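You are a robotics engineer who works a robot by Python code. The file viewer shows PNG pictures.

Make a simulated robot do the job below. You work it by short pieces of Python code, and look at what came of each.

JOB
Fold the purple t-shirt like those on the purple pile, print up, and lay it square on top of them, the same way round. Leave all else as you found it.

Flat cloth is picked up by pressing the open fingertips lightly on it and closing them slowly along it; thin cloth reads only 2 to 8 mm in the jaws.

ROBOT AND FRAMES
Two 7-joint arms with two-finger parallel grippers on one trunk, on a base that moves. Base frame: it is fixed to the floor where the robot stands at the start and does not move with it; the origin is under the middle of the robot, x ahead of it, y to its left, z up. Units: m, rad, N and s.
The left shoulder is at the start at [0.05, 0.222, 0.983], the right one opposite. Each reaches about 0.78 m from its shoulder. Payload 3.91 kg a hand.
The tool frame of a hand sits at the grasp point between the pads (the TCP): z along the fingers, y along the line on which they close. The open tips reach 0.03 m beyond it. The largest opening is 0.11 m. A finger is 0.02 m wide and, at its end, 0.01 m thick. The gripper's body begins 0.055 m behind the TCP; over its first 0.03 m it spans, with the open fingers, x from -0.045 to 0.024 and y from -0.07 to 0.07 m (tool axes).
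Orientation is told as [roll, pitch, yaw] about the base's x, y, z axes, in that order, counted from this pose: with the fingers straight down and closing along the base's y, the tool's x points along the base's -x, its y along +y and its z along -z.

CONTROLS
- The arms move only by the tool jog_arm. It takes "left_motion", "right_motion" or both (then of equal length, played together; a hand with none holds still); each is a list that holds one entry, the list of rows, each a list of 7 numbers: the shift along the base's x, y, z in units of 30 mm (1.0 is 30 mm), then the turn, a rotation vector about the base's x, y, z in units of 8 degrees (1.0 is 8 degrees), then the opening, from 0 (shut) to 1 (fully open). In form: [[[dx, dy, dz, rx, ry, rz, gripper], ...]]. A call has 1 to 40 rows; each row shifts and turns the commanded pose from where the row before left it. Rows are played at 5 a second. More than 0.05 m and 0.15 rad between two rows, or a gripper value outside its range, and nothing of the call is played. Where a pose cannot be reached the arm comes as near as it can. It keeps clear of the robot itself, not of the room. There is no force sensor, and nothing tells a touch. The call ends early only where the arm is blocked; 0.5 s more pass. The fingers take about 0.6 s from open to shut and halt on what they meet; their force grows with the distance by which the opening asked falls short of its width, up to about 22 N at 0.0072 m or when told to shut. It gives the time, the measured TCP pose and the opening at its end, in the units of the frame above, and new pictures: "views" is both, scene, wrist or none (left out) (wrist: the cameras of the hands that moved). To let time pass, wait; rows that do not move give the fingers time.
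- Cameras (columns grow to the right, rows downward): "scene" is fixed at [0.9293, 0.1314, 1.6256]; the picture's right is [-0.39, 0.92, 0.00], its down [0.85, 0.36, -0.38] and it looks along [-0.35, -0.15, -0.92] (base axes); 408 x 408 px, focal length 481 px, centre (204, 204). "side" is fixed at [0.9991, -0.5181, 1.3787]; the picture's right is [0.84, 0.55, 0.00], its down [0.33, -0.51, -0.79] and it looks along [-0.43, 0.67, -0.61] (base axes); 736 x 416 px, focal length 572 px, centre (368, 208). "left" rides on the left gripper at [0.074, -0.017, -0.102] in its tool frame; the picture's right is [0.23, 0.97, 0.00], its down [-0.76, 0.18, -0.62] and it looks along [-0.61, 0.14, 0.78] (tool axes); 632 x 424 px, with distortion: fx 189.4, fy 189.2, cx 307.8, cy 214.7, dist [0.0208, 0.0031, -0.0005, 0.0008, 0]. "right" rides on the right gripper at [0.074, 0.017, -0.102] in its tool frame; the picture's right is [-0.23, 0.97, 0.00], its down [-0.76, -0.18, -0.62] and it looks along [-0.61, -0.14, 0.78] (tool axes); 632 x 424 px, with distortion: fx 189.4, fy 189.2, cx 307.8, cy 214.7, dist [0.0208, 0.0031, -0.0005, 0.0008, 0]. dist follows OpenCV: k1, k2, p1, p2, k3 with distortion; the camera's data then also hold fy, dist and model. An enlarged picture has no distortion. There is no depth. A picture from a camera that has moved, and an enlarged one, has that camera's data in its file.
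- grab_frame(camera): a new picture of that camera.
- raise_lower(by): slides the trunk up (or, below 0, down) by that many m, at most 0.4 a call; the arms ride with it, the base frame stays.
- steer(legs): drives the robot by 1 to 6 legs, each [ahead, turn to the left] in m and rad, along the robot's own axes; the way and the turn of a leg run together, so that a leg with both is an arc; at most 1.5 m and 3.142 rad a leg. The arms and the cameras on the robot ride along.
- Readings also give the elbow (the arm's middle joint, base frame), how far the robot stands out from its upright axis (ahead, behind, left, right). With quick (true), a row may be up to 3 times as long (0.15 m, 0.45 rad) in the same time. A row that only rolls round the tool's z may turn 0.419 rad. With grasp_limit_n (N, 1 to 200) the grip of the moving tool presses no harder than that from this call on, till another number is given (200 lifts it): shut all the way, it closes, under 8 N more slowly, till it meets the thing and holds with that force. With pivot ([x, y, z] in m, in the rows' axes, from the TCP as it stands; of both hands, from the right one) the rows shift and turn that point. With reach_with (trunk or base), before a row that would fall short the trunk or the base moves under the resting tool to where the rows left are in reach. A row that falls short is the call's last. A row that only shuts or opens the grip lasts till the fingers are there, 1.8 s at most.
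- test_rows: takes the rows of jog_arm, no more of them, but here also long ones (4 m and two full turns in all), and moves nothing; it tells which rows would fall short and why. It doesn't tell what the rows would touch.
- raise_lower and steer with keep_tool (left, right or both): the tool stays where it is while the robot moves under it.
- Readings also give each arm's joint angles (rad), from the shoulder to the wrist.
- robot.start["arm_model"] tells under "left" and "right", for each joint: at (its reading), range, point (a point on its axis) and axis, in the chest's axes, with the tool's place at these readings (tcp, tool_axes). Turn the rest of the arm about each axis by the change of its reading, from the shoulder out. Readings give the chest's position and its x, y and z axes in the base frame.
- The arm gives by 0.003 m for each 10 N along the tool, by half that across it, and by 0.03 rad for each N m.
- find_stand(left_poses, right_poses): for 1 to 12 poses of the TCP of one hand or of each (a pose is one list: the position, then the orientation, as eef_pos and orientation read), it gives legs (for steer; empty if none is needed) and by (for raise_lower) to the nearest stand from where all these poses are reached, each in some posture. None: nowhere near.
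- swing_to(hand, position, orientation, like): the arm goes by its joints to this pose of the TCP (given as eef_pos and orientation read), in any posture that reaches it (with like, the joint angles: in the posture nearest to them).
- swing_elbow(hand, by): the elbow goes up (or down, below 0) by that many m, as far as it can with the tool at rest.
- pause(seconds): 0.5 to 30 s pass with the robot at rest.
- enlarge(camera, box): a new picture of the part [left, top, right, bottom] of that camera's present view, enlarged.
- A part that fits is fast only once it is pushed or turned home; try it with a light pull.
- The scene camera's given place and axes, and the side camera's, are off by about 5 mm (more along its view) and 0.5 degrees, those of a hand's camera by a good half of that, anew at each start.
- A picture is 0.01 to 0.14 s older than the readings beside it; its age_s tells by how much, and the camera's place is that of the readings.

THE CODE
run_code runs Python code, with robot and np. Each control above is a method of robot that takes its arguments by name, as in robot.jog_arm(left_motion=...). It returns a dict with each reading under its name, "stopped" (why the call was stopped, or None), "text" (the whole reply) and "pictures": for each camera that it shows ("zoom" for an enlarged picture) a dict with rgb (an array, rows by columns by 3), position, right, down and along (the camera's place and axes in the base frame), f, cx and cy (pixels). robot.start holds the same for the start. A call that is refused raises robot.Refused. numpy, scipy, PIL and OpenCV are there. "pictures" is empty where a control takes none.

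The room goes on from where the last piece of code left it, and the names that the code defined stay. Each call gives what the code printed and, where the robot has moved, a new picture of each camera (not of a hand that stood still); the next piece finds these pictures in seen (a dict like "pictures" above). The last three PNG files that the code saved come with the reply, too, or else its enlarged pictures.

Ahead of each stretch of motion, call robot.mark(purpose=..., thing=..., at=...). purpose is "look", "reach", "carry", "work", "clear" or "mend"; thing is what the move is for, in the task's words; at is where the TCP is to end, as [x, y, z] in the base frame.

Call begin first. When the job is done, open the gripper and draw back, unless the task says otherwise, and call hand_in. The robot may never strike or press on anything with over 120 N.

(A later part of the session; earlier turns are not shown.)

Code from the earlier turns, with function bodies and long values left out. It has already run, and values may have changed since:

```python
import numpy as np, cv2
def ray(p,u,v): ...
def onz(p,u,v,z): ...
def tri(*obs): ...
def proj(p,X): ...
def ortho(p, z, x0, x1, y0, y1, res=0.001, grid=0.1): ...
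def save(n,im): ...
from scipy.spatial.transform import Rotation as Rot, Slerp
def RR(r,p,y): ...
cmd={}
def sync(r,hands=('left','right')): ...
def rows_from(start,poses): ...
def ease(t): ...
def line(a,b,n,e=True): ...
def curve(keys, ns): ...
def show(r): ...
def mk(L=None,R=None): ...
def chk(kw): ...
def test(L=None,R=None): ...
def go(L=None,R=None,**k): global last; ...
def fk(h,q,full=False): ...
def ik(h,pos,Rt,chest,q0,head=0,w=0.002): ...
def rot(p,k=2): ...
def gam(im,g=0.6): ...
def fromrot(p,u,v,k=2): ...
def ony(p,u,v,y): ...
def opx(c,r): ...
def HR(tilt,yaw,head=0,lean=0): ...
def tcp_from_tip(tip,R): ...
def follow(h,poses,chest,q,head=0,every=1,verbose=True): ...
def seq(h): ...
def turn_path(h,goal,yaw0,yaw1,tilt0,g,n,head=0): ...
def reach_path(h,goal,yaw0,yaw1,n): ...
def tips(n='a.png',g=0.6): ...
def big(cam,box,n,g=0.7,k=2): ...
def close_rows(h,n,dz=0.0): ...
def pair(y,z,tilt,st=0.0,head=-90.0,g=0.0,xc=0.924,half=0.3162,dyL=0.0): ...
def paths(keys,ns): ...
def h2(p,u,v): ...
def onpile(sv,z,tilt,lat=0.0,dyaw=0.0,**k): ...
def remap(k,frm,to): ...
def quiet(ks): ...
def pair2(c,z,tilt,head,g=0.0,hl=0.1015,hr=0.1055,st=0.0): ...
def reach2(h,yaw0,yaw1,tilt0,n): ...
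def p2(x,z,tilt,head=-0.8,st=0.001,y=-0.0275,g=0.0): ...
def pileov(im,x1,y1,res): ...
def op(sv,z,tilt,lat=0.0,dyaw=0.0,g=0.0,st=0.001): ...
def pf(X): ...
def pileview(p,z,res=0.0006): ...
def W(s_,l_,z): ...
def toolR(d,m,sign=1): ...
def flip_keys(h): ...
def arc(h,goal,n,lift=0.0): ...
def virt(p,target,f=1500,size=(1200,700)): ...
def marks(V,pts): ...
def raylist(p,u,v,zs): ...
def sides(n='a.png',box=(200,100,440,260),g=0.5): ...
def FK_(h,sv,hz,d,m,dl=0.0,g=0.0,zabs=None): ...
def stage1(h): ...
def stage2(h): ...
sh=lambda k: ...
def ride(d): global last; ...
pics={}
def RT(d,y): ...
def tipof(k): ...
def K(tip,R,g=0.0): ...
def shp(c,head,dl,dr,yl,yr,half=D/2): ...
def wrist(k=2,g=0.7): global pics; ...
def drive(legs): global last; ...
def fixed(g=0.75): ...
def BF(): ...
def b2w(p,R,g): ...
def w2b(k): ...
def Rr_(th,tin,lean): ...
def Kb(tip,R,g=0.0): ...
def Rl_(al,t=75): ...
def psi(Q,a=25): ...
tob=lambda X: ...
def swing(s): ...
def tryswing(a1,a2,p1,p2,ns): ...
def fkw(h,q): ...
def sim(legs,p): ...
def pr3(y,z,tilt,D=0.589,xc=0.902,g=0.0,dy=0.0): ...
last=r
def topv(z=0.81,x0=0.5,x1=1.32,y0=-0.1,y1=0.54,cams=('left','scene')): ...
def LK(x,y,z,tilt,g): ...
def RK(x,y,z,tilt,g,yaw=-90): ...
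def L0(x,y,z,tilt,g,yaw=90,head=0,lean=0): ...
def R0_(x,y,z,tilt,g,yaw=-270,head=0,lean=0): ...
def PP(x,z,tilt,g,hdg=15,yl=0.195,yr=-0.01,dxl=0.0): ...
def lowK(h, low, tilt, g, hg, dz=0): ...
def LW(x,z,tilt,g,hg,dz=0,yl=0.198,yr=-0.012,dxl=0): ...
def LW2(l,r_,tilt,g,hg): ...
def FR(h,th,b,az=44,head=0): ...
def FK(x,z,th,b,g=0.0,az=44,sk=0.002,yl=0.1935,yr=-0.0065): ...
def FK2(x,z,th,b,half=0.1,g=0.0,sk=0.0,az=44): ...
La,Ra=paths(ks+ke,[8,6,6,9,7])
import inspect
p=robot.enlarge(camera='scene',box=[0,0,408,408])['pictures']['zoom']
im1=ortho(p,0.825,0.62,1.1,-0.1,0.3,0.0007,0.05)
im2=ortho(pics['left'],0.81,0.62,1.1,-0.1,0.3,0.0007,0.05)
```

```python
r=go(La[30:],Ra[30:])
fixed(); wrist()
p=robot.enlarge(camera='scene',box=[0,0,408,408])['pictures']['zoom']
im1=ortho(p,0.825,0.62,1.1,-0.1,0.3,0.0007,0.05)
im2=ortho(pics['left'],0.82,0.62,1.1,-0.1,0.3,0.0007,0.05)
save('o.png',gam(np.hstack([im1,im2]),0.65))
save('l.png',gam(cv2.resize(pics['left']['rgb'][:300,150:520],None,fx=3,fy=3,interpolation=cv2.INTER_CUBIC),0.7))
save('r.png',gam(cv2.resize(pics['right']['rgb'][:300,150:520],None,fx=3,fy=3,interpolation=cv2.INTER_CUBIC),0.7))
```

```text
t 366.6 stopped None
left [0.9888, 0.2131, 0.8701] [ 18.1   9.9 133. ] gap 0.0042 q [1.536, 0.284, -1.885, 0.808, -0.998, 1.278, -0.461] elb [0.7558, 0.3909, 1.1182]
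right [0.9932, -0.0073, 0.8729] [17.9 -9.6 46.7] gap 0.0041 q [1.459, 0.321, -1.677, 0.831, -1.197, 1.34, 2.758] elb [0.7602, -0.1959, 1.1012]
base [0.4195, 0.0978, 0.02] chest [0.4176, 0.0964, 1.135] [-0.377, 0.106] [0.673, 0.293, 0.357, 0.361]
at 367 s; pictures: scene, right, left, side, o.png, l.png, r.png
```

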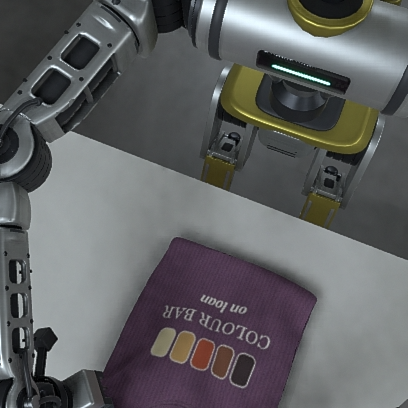

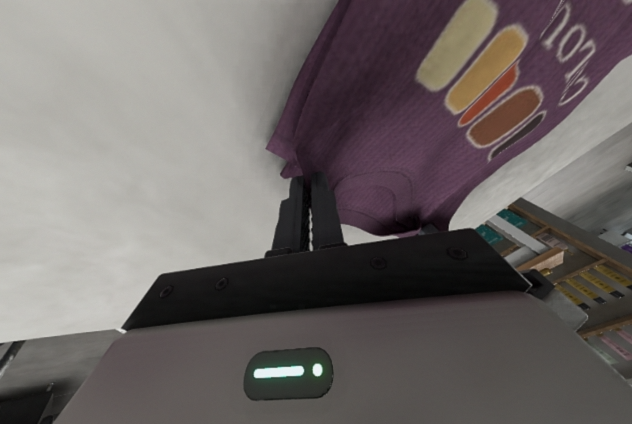

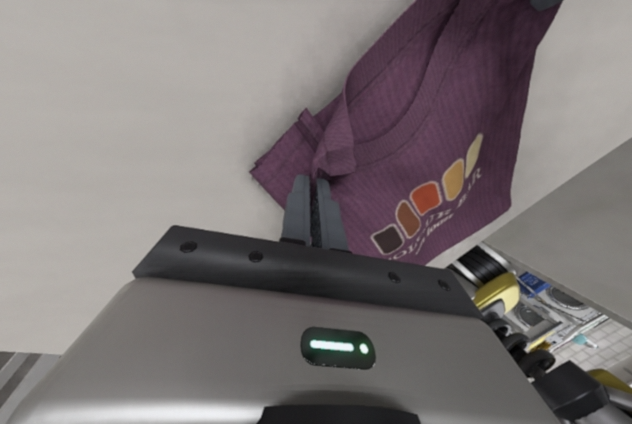

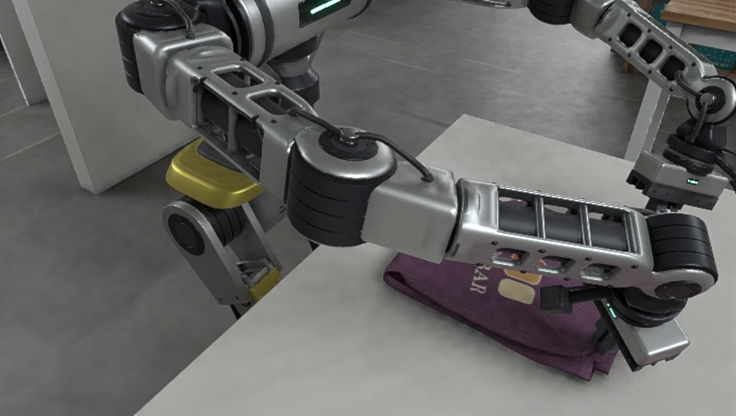

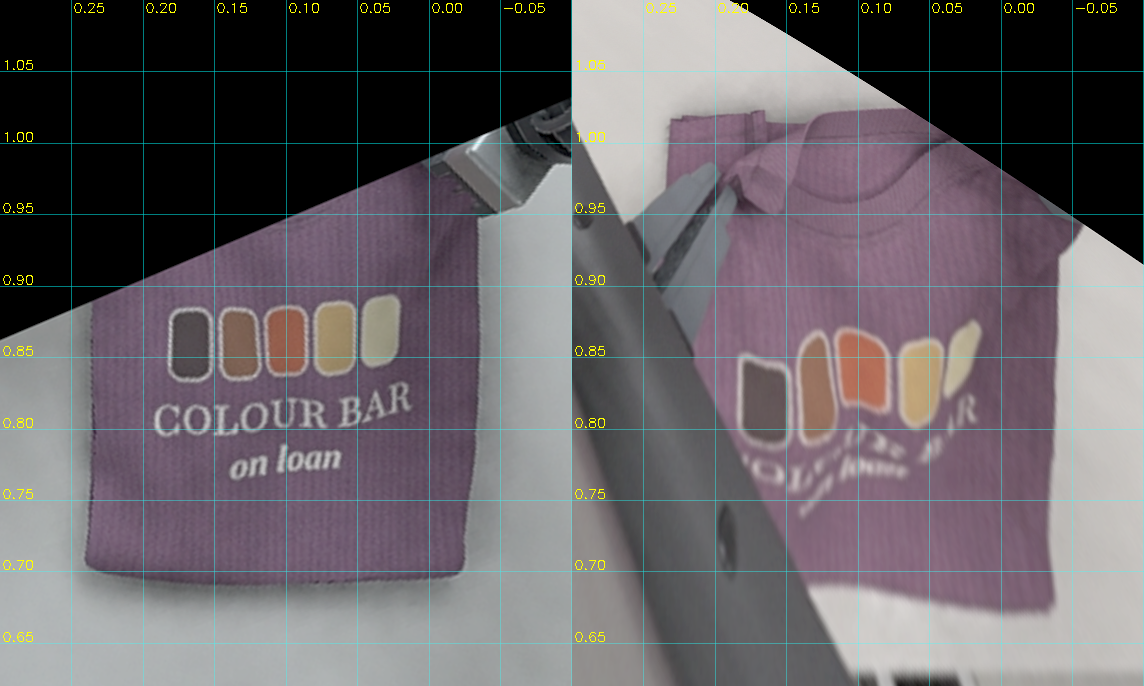

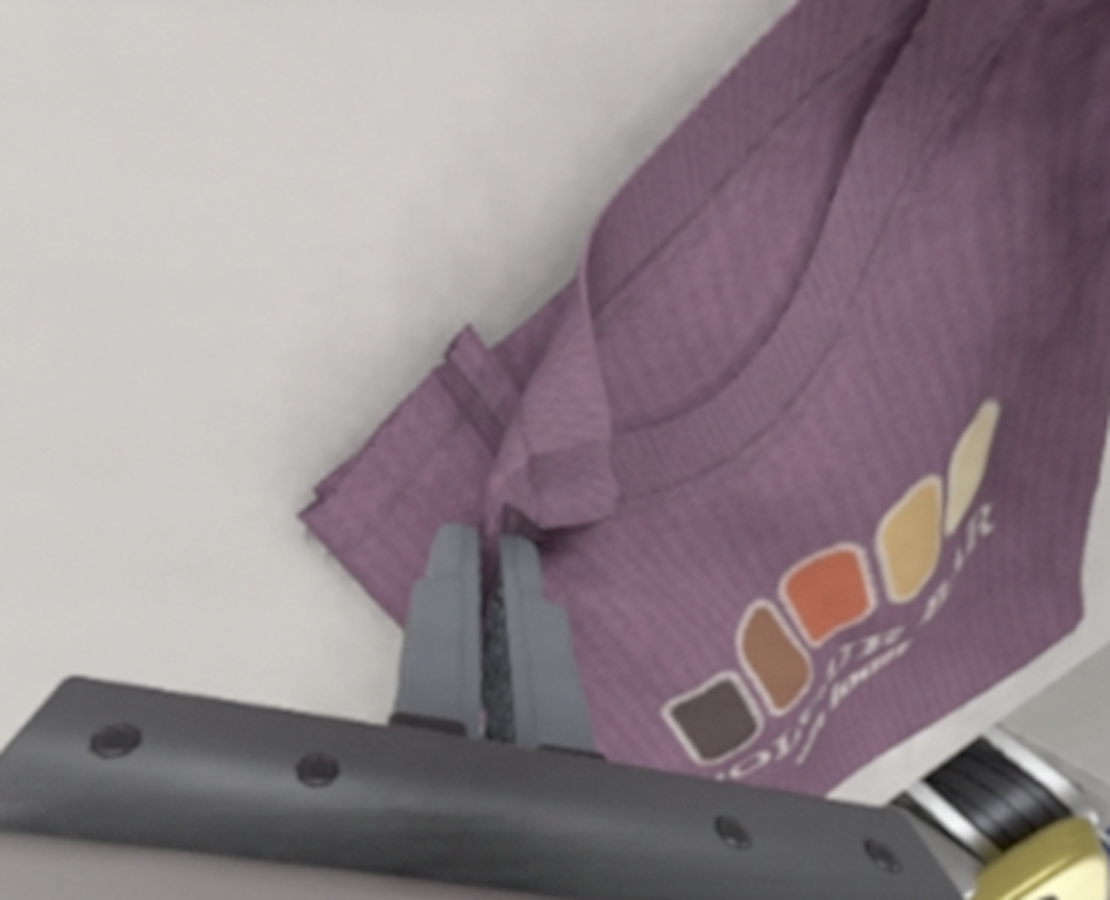

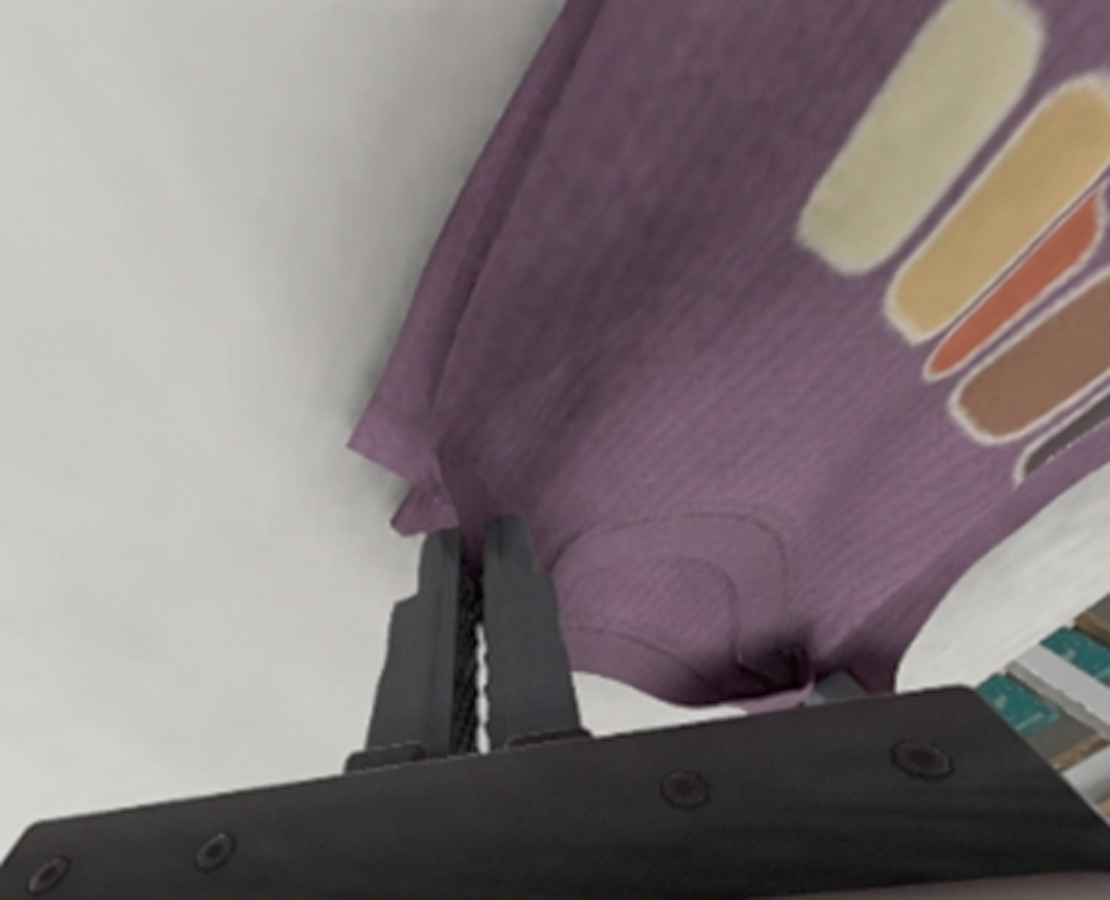

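```python
tl=tipof(cmd['left']);tr=tipof(cmd['right'])
dl=np.array([0.74,0.67,0]);dr=np.array([0.74,-0.67,0])
def KK(a,z,g):
    return {'left':K(np.r_[(tl+a*dl)[:2],z],cmd['left'][1],g),'right':K(np.r_[(tr+a*dr)[:2],z],cmd['right'][1],g)}
keys=[KK(0.015,0.837,0.3),KK(0.045,0.827,0.3),KK(0.06,0.85,0.3)]
Lp,Rp=paths(keys,[4,5,3])
t=test(Lp,Rp)
if 'every row' in t['text']:
    robot.mark(purpose='clear',thing='purple t-shirt',at=[float(v) for v in Lp[-1][0]])
    r=go(Lp,Rp)
    fixed(); wrist()
    im1=ortho(pics['right'],0.82,0.62,1.1,-0.1,0.3,0.0007,0.05)
    im2=ortho(pics['left'],0.82,0.62,1.1,-0.1,0.3,0.0007,0.05)
    save('o.png',gam(np.hstack([im2,im1]),0.65))
    save('l.png',gam(cv2.resize(pics['left']['rgb'][:300,200:570],None,fx=3,fy=3,interpolation=cv2.INTER_CUBIC),0.7))
    save('r.png',gam(cv2.resize(pics['right']['rgb'][:300,200:570],None,fx=3,fy=3,interpolation=cv2.INTER_CUBIC),0.7))
```

```text
left_motion 12 max step 0.012 max turn 0.0
right_motion 12 max step 0.012 max turn 0.0
left hand would fall short: row 9, 10, 12 (row 9: the arm is stretched; short by 0.003 m and 0.0 rad; no clear posture reaches the last pose from here; it does with the base 0.1 m ahead and 0.0 to the left; it does with the tool turned by [0.349, -0.384, 0.087] rad about the base axes; with reach_with the robot looks for a place from which the rows are in reach)
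right hand would fall short: row 11 (row 11: the arm is stretched; short by 0.005 m and 0.0 rad; the last pose is in reach with the trunk moved by -0.05 m; with reach_with the robot looks for a place from which the rows are in reach)
at 367 s; pictures: scene, side
```

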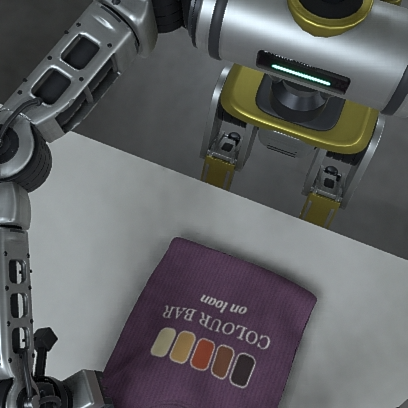

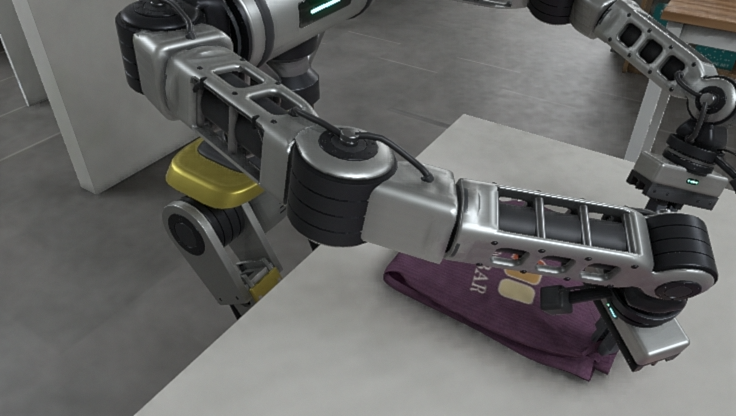

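```python
def KK(a,z,g,f):
    RL=Slerp([0,1],Rot.concatenate([cmd['left'][1],HR(15,134,0,-8)]))(f);RR=Slerp([0,1],Rot.concatenate([cmd['right'][1],HR(15,46,0,8)]))(f)
    return {'left':K(np.r_[(tl+a*dl)[:2],z],RL,g),'right':K(np.r_[(tr+a*dr)[:2],z],RR,g)}
for h in cmd: print(h,cmd[h][1].apply([0,0,-1]).round(2),KK(0,0.8,0,1)[h][1].apply([0,0,-1]).round(2))
keys=[KK(0.015,0.837,0.3,0.4),KK(0.045,0.826,0.3,0.9),KK(0.06,0.85,0.3,1)]
Lp,Rp=paths(keys,[4,5,3])
t=test(Lp,Rp)
if 'every row' in t['text']:
    robot.mark(purpose='clear',thing='purple t-shirt',at=[float(v) for v in Lp[-1][0]])
    r=go(Lp,Rp)
    fixed(); wrist()
    im1=ortho(pics['right'],0.82,0.62,1.1,-0.1,0.3,0.0007,0.05)
    im2=ortho(pics['left'],0.82,0.62,1.1,-0.1,0.3,0.0007,0.05)
    save('o.png',gam(np.hstack([im2,im1]),0.65))
    save('l.png',gam(cv2.resize(pics['left']['rgb'][:300,200:570],None,fx=3,fy=3,interpolation=cv2.INTER_CUBIC),0.7))
    save('r.png',gam(cv2.resize(pics['right']['rgb'][:300,200:570],None,fx=3,fy=3,interpolation=cv2.INTER_CUBIC),0.7))
```

```text
left [-0.11 -0.33 -0.94] [ 0.26 -0.14 -0.96]
right [-0.11  0.33 -0.94] [ 0.26  0.14 -0.96]
left_motion 12 max step 0.0123 max turn 0.042
right_motion 12 max step 0.0123 max turn 0.042
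every row is in reach
t 370.4 stopped None
left [1.0233, 0.2467, 0.8805] [ -5.4  16.2 131.7] gap 0.0334 q [1.702, 0.384, -2.103, 1.129, -1.279, 0.902, -0.173] elb [0.742, 0.4195, 1.1605]
right [1.0238, -0.0416, 0.8802] [ -5.3 -16.1  48. ] gap 0.0329 q [1.742, 0.38, -2.178, 1.152, -1.227, 0.866, 3.0] elb [0.7574, -0.2176, 1.1673]
base [0.4195, 0.0978, 0.02] chest [0.4182, 0.0947, 1.1342] [-0.377, 0.106] [0.661, 0.293, 0.392, 0.392]
at 370 s; pictures: scene, right, left, side, o.png, l.png, r.png
```

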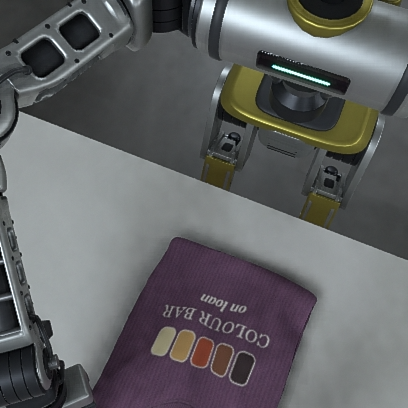

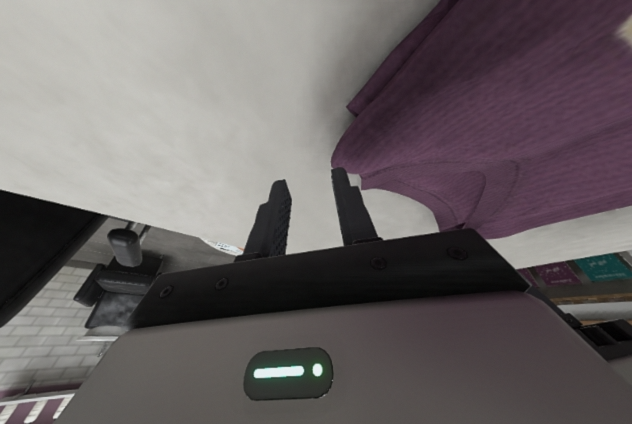

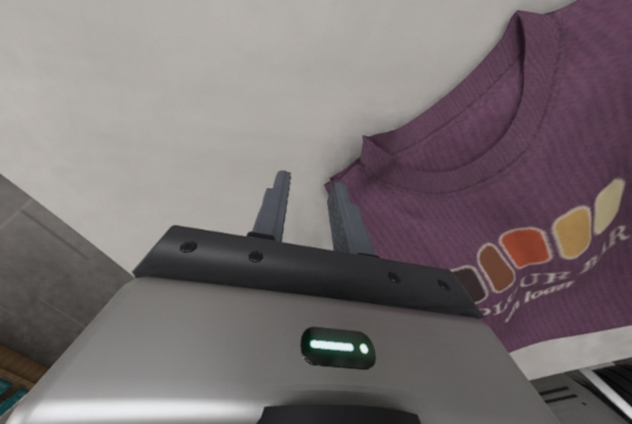

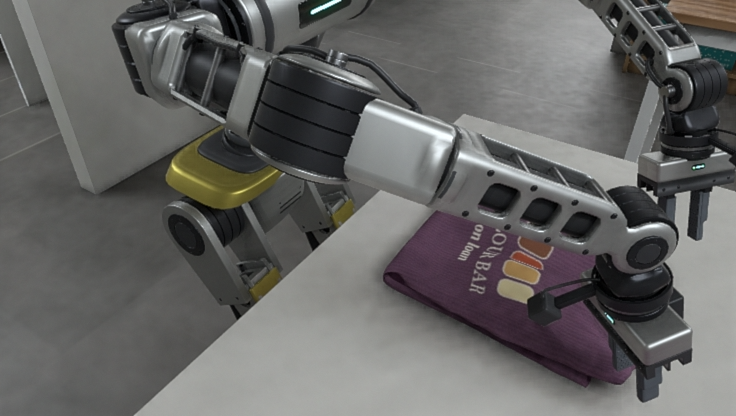

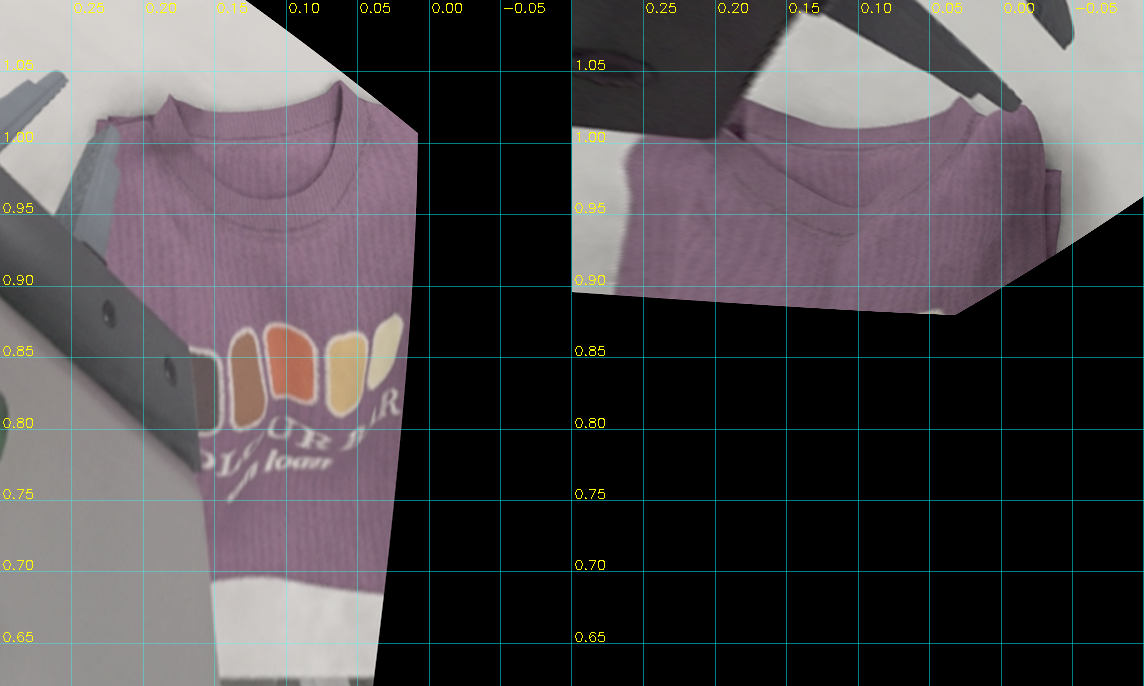

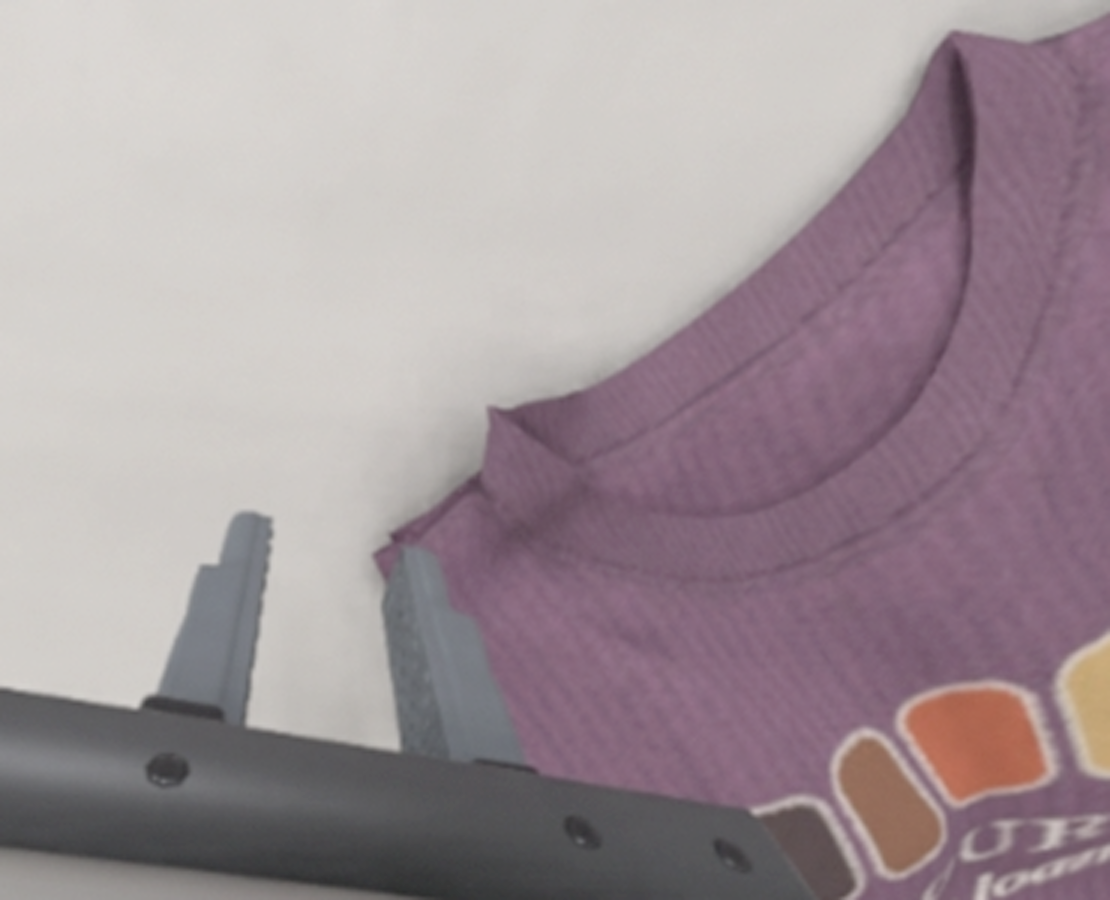

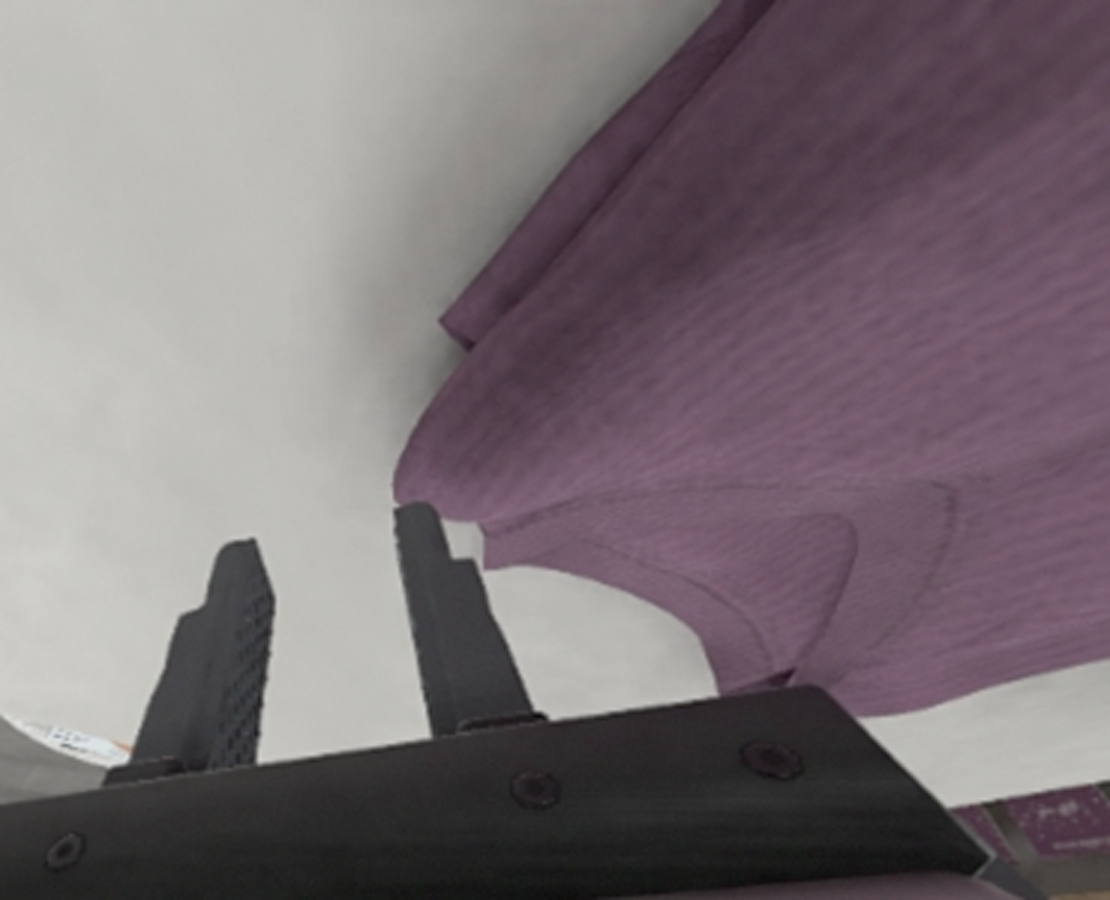

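```python
import linecache
ks=[k for k in linecache.cache if 'piece' in k.lower() or k.startswith('<') or 'code' in k.lower()]
print(len(ks),ks[:3],ks[-3:])
print(go.__code__.co_filename,FK2.__code__.co_filename,op.__code__.co_filename)
big('side',(360,180,700,416),'a.png',0.6,1.7)
```

```text
132 ['code0', 'code1', 'code2'] ['code129', 'code130', 'code131']
code5 code124 code47
at 370 s; pictures: a.png
```

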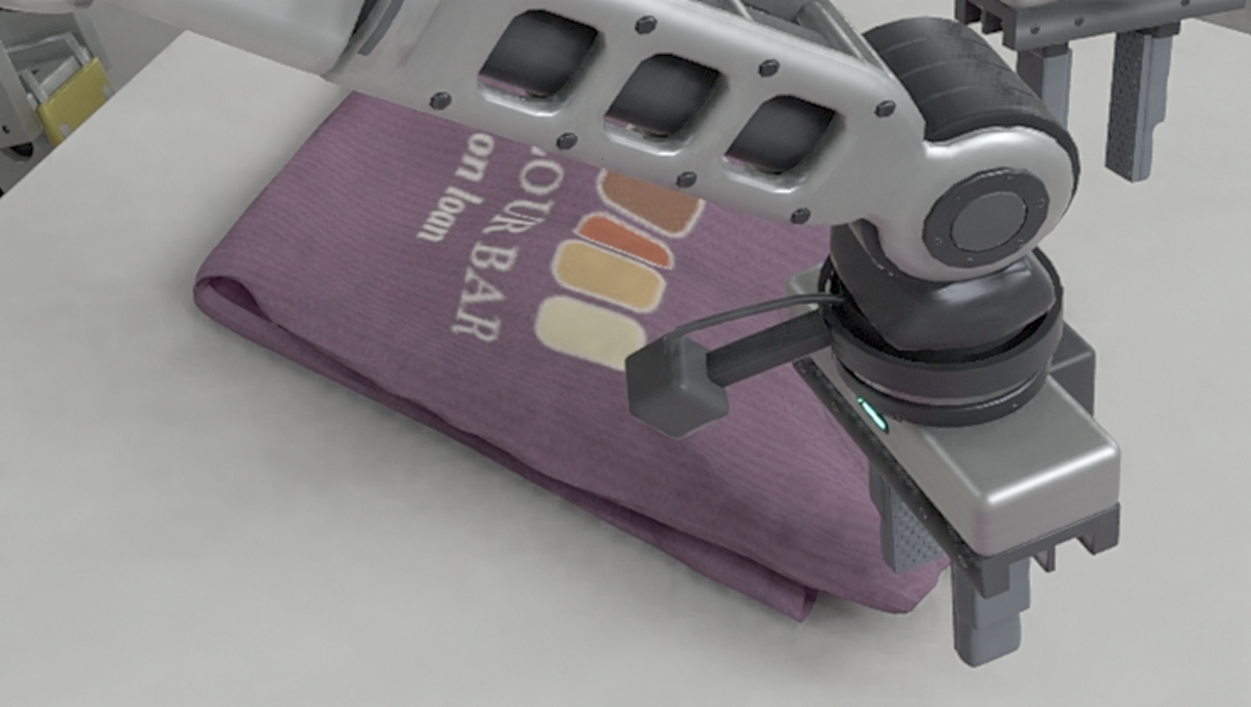

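```python
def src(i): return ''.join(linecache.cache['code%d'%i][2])
import re
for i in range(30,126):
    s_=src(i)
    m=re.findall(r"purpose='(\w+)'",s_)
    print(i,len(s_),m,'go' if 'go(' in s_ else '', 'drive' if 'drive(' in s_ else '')
```

```text
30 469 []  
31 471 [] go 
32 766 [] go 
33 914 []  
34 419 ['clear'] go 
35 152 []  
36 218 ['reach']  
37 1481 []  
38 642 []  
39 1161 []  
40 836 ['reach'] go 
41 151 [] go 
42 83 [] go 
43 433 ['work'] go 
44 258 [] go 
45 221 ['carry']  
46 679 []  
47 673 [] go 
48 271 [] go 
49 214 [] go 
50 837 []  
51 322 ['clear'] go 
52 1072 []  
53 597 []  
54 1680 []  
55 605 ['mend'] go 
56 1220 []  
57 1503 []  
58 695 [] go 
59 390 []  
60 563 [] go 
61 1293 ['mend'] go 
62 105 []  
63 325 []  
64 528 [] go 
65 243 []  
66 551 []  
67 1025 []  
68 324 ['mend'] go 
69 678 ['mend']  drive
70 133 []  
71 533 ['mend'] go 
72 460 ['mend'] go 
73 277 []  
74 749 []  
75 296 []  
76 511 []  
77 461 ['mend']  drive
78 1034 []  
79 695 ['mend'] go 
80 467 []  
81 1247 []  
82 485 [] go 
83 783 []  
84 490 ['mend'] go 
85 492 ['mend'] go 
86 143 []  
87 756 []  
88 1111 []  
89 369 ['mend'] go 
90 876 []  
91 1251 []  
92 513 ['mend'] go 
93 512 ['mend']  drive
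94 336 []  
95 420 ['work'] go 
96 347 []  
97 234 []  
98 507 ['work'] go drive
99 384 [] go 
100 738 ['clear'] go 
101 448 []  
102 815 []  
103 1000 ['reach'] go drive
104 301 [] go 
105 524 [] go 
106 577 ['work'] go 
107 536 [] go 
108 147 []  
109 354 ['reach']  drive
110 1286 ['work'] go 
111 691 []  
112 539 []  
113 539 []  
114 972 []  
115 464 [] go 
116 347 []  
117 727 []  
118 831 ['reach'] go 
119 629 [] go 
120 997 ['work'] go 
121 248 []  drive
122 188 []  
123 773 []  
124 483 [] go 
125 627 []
at 370 s; pictures: none, as the robot has not moved
```

```python
def SK(x,z,tilt,g,yl,yr,lean=10,head=0):
    return {'left':K([x,yl,z],HR(tilt,180,head,-lean),g),'right':K([x,yr,z],HR(tilt,180,head,lean),g)}
k=SK(0.96,0.875,8,0.55,0.2215,-0.018)
def arc2(h,goal,n,lift):
    out=[]
    sl=Slerp([0,1],Rot.concatenate([cmd[h][1],goal[1]]));a=tipof(cmd[h]);b=tipof(goal)
    for i in range(1,n+1):
        t=i/n;te=0.75*t+0.25*(3*t*t-2*t**3)
        p=a*(1-ease(t))+b*ease(t);p[2]+=lift*np.sin(np.pi*t**0.7)
        out.append(K(p,sl(te),cmd[h][2]+(goal[2]-cmd[h][2])*t))
    return out
Lp=arc2('left',k['left'],18,0.025);Rp=arc2('right',k['right'],18,0.025)
t=test(Lp,Rp)
if 'every row' in t['text']:
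    robot.mark(purpose='reach',thing='folded purple t-shirt (both side edges, all layers)',at=[0.956,0.226,0.835])
    r=go(Lp,Rp)
    fixed(); wrist()
    zl=big('left',[150,20,470,260],'l.png',0.6,1.8);zr=big('right',[150,20,470,260],'r.png',0.6,1.8)
    zs=big('side',[460,220,700,416],'a.png',0.6,1.7)
```

```text
left_motion 18 max step 0.0112 max turn 0.052
right_motion 18 max step 0.0111 max turn 0.145
every row is in reach
t 374.7 stopped None
left [0.9529, 0.2269, 0.9037] [ 10.4   8.  179.7] gap 0.0601 q [1.85, 0.459, -2.171, 1.435, -1.199, 0.93, 0.777] elb [0.7336, 0.4406, 1.2006]
right [0.9508, -0.0232, 0.9051] [-10.1   7.9 179.7] gap 0.0607 q [1.752, 0.536, -1.997, 1.471, -1.37, 1.037, 0.876] elb [0.7393, -0.2586, 1.1773]
base [0.4195, 0.0978, 0.02] chest [0.4194, 0.0966, 1.1353] [-0.377, 0.106] [0.621, 0.293, 0.414, 0.431]
at 375 s; pictures: scene, right, left, side, l.png, r.png, a.png
```

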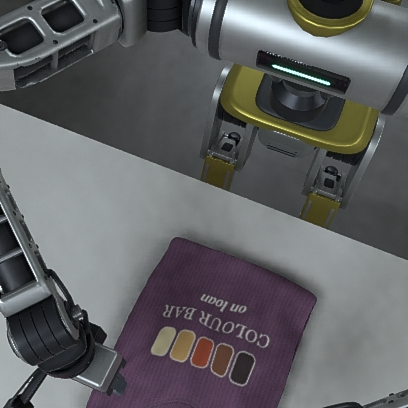

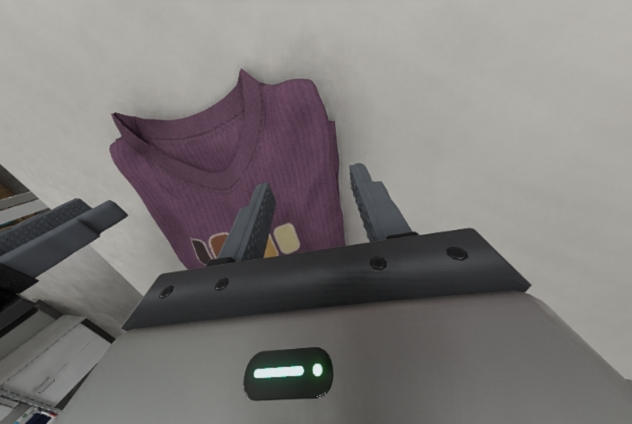

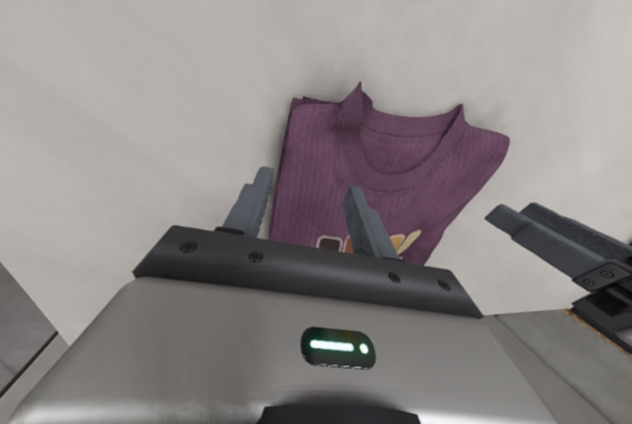

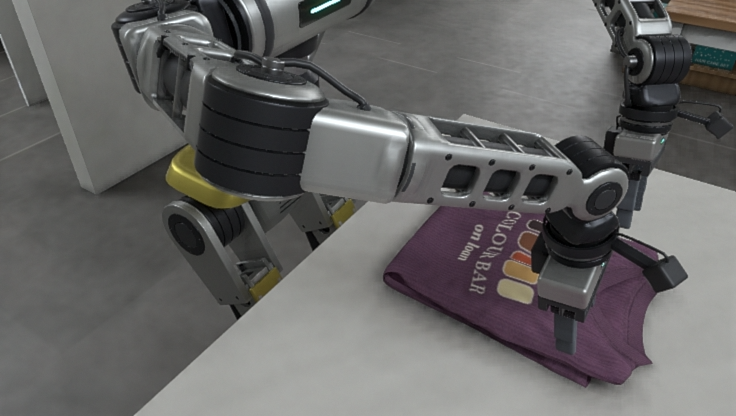

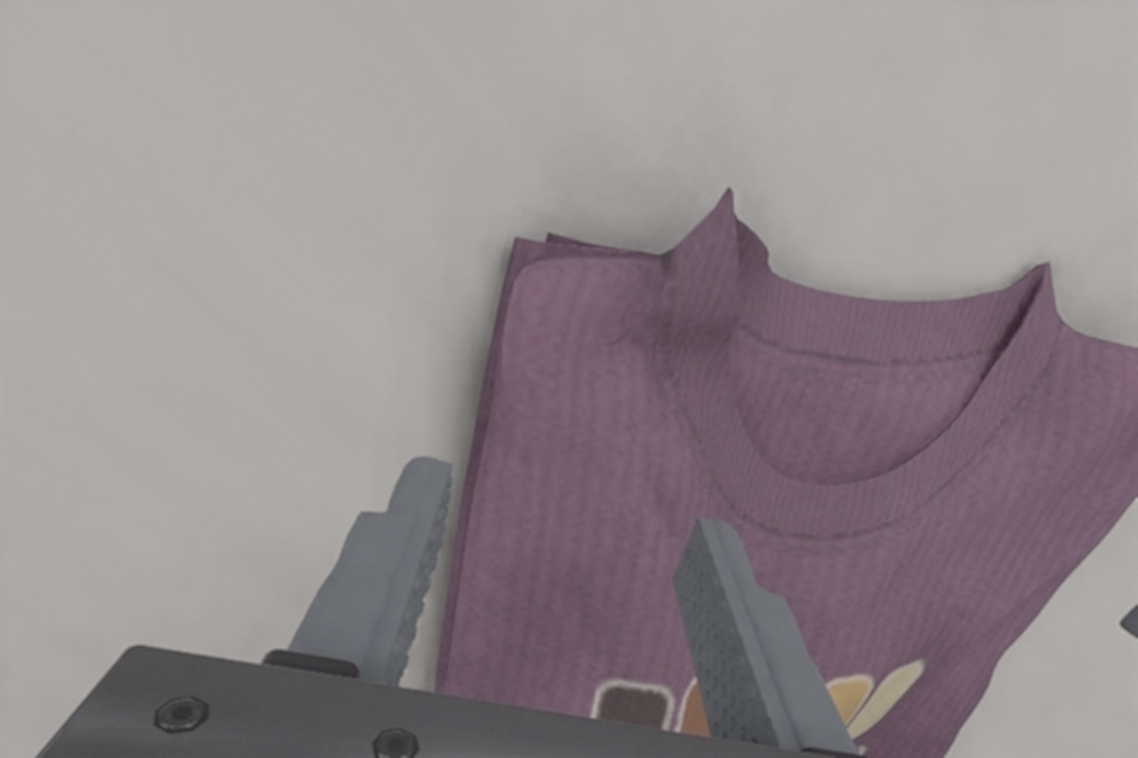

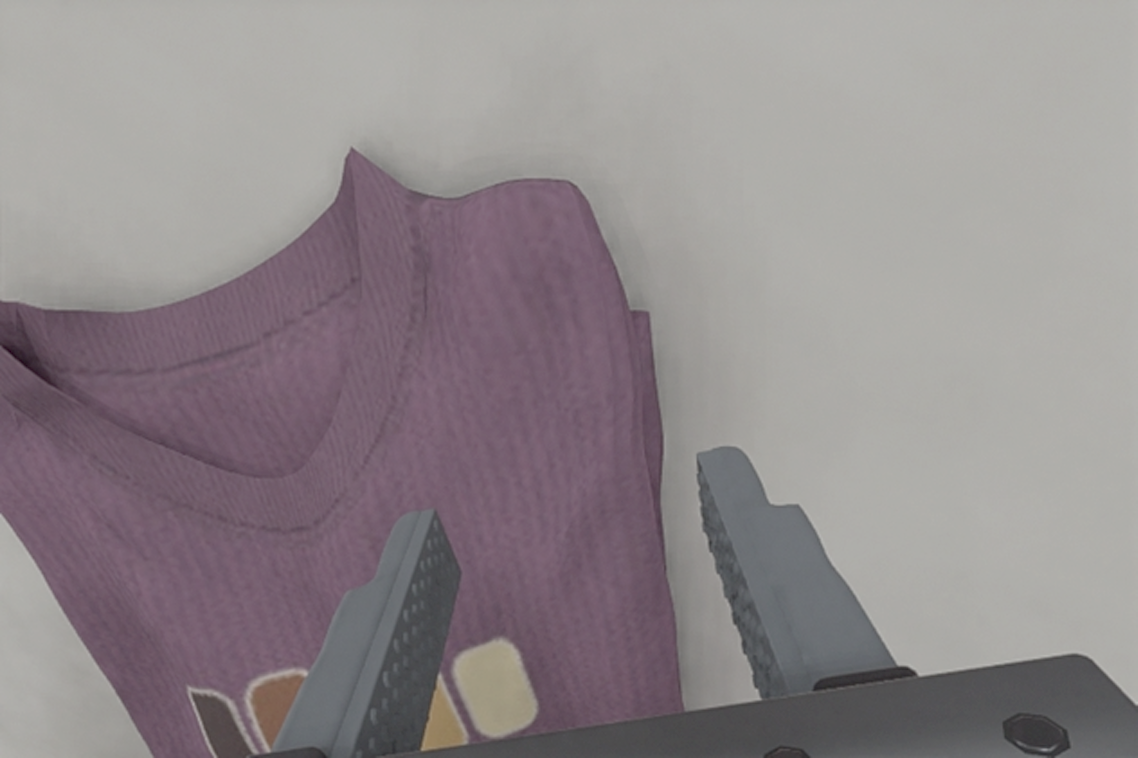

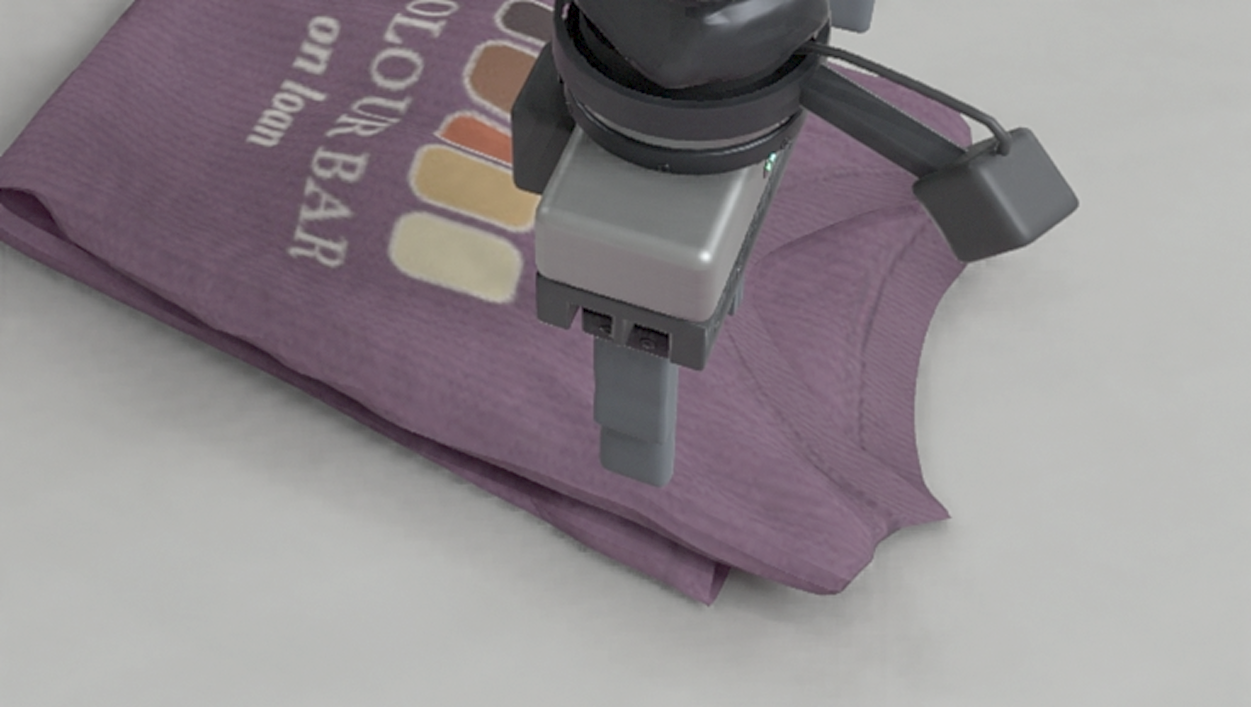

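```python
L=lambda u,v:(zl,u/1.8,v/1.8);R=lambda u,v:(zr,u/1.8,v/1.8);S=lambda u,v:(zs,u/1.7,v/1.7)
pl,pr=pics['left'],pics['right']
print('R collar tip',tri(L(1047,263),R(352,148)),tri(R(352,148),S(950,516)))
print('L collar tip',tri(L(728,187),(pr,112,113)))
print('R shoulder',tri(R(575,183),S(838,594)),tri(R(575,183),(pl,509,138)))
print('R roll end',tri(R(649,312),S(710,604)))
print('L shoulder',tri(L(530,263),(pr,110,148)))
print('neck',tri(L(830,484),R(280,478)))
for z in (0.803,0.81,0.82):
    print(z,'Lbottom',[onz(*L(*p),z).round(3)[:2].tolist() for p in [(515,238),(480,400),(455,540),(437,685)]],'Rbottom',[onz(*R(*p),z).round(3)[:2].tolist() for p in [(649,312),(663,440),(665,560),(683,705)]])
    print(z,'Ltop',[onz(*L(*p),z).round(3)[:2].tolist() for p in [(517,280),(493,400),(466,540)]],'Rtop',[onz(*R(*p),z).round(3)[:2].tolist() for p in [(628,300),(645,440),(660,540)]])
p=robot.enlarge(camera='scene',box=[0,0,408,408])['pictures']['zoom']
ims=[ortho(q,0.815,0.66,1.08,-0.08,0.29,0.0007,0.05) for q in (pl,pr,p)]
save('o.png',gam(np.hstack(ims),0.65))
for h in cmd: print(h,(cmd[h][0]-np.array(last[h+'_eef_pos'])).round(4))
```

```text
R collar tip (array([1.046 , 0.0415, 0.802 ]), [0.0045, 0.0045]) (array([1.0501, 0.0406, 0.8043]), [0.0, 0.0])
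L collar tip (array([1.0376, 0.182 , 0.831 ]), [0.0038, 0.0038])
R shoulder (array([ 1.0258, -0.0251,  0.8192]), [0.0005, 0.0005]) (array([ 1.0225, -0.0257,  0.8227]), [0.0036, 0.0036])
R roll end (array([ 0.9915, -0.0386,  0.8043]), [0.0006, 0.0006])
L shoulder (array([1.0093, 0.2294, 0.8235]), [0.0026, 0.0026])
neck (array([0.9594, 0.1037, 0.8174]), [0.0026, 0.0026])
0.803 Lbottom [[1.012, 0.231], [0.964, 0.236], [0.912, 0.238], [0.844, 0.239]] Rbottom [[0.991, -0.038], [0.951, -0.038], [0.905, -0.033], [0.834, -0.032]]
0.803 Ltop [[1.001, 0.229], [0.965, 0.231], [0.913, 0.234]] Rtop [[0.995, -0.033], [0.952, -0.032], [0.914, -0.032]]
0.81 Lbottom [[1.012, 0.232], [0.966, 0.237], [0.916, 0.239], [0.849, 0.239]] Rbottom [[0.992, -0.039], [0.953, -0.038], [0.909, -0.034], [0.84, -0.033]]
0.81 Ltop [[1.001, 0.23], [0.966, 0.232], [0.916, 0.235]] Rtop [[0.996, -0.033], [0.954, -0.033], [0.917, -0.033]]
0.82 Lbottom [[1.012, 0.234], [0.968, 0.238], [0.921, 0.24], [0.857, 0.241]] Rbottom [[0.993, -0.04], [0.956, -0.039], [0.914, -0.035], [0.848, -0.034]]
0.82 Ltop [[1.002, 0.232], [0.969, 0.234], [0.921, 0.237]] Rtop [[0.997, -0.035], [0.957, -0.034], [0.922, -0.034]]
left [ 0.003  -0.0002  0.0006]
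right [ 0.0051 -0.     -0.0008]
at 375 s; pictures: o.png
```

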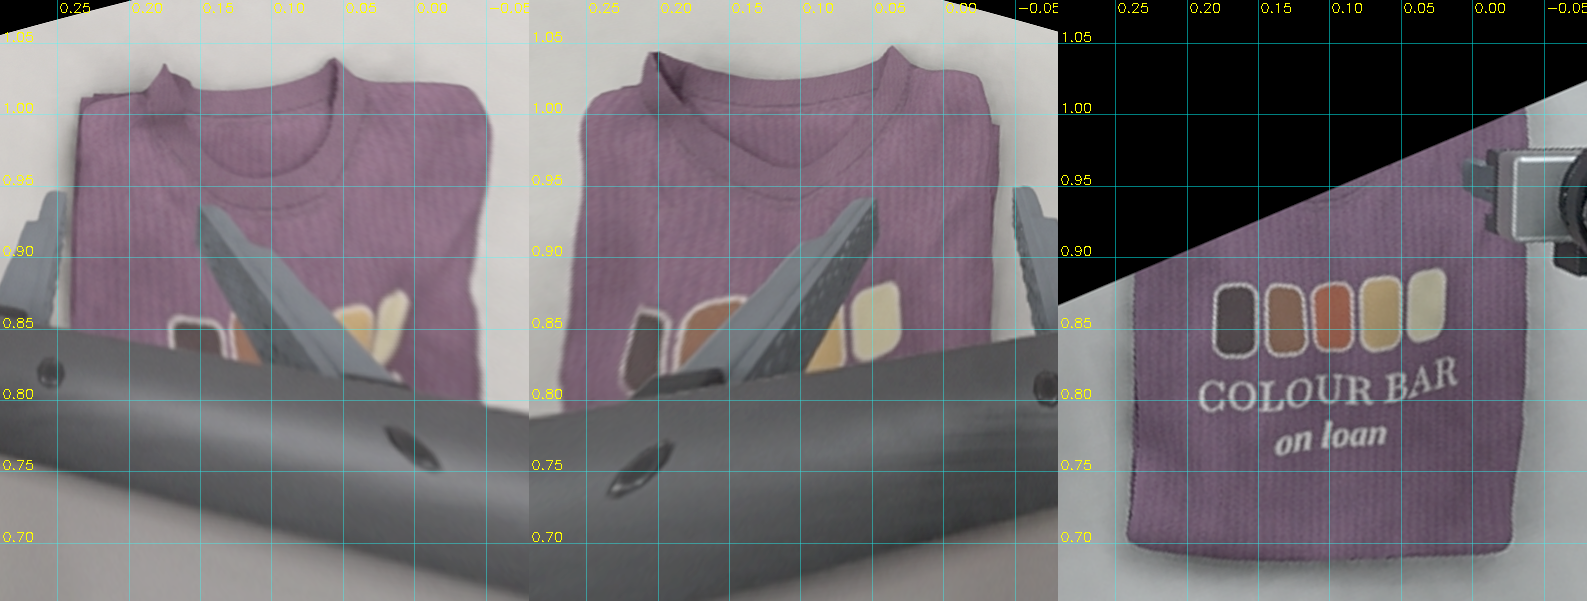

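```python
SG={'left':1,'right':-1}
def IK_(h,pin,tilt,lean,w,head=0,g=None):
    # pose from the place of the inner finger's pad edge; w is the gap in m
    R=HR(tilt,180,head,-SG[h]*lean);m=R.apply([0,1,0])
    out=Rot.from_euler('z',head,degrees=True).apply([0,SG[h],0])
    if m@out<0: m=-m
    return K(np.array(pin,float)+m*w/2,R,w/0.11 if g is None else g)
PIN={'left':np.array([0.972,0.191,0.8094]),'right':np.array([0.973,0.007,0.8094])}
k1={h:IK_(h,PIN[h]+[0,0,0.03],8,8,0.057) for h in SG};k2={h:IK_(h,PIN[h],8,8,0.057) for h in SG}
Lp,Rp=paths([k1,k2],[4,6]);t=test(Lp,Rp)
if 'every row' in t['text']:
    r=go(Lp,Rp)
    for h in cmd: print(h,(cmd[h][0]-np.array(r[h+'_eef_pos'])).round(4))
    zl=big('left',[190,70,450,260],'l.png',0.6,1.8);zr=big('right',[180,70,440,260],'r.png',0.6,1.8)
    zs=big('side',[500,290,680,410],'a.png',0.6,1.5)
```

```text
left_motion 10 max step 0.0124 max turn 0.009
right_motion 10 max step 0.0125 max turn 0.009
every row is in reach
t 377.0 stopped None
left [0.9657, 0.2218, 0.836] [  8.4   8.  179.5] gap 0.0567 q [1.674, 0.38, -2.157, 1.283, -1.288, 0.88, 0.764] elb [0.7461, 0.4214, 1.1519]
right [0.9655, -0.0267, 0.8372] [  -8.1    8.  -179.7] gap 0.0575 q [1.613, 0.459, -2.032, 1.326, -1.428, 0.951, 0.834] elb [0.7495, -0.2368, 1.1382]
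base [0.4195, 0.0978, 0.02] chest [0.4191, 0.0968, 1.135] [-0.377, 0.106] [0.634, 0.293, 0.392, 0.412]
left [ 0.0027  0.0016 -0.0011]
right [ 0.0039  0.0013 -0.0023]
at 377 s; pictures: scene, right, left, side, l.png, r.png, a.png
```

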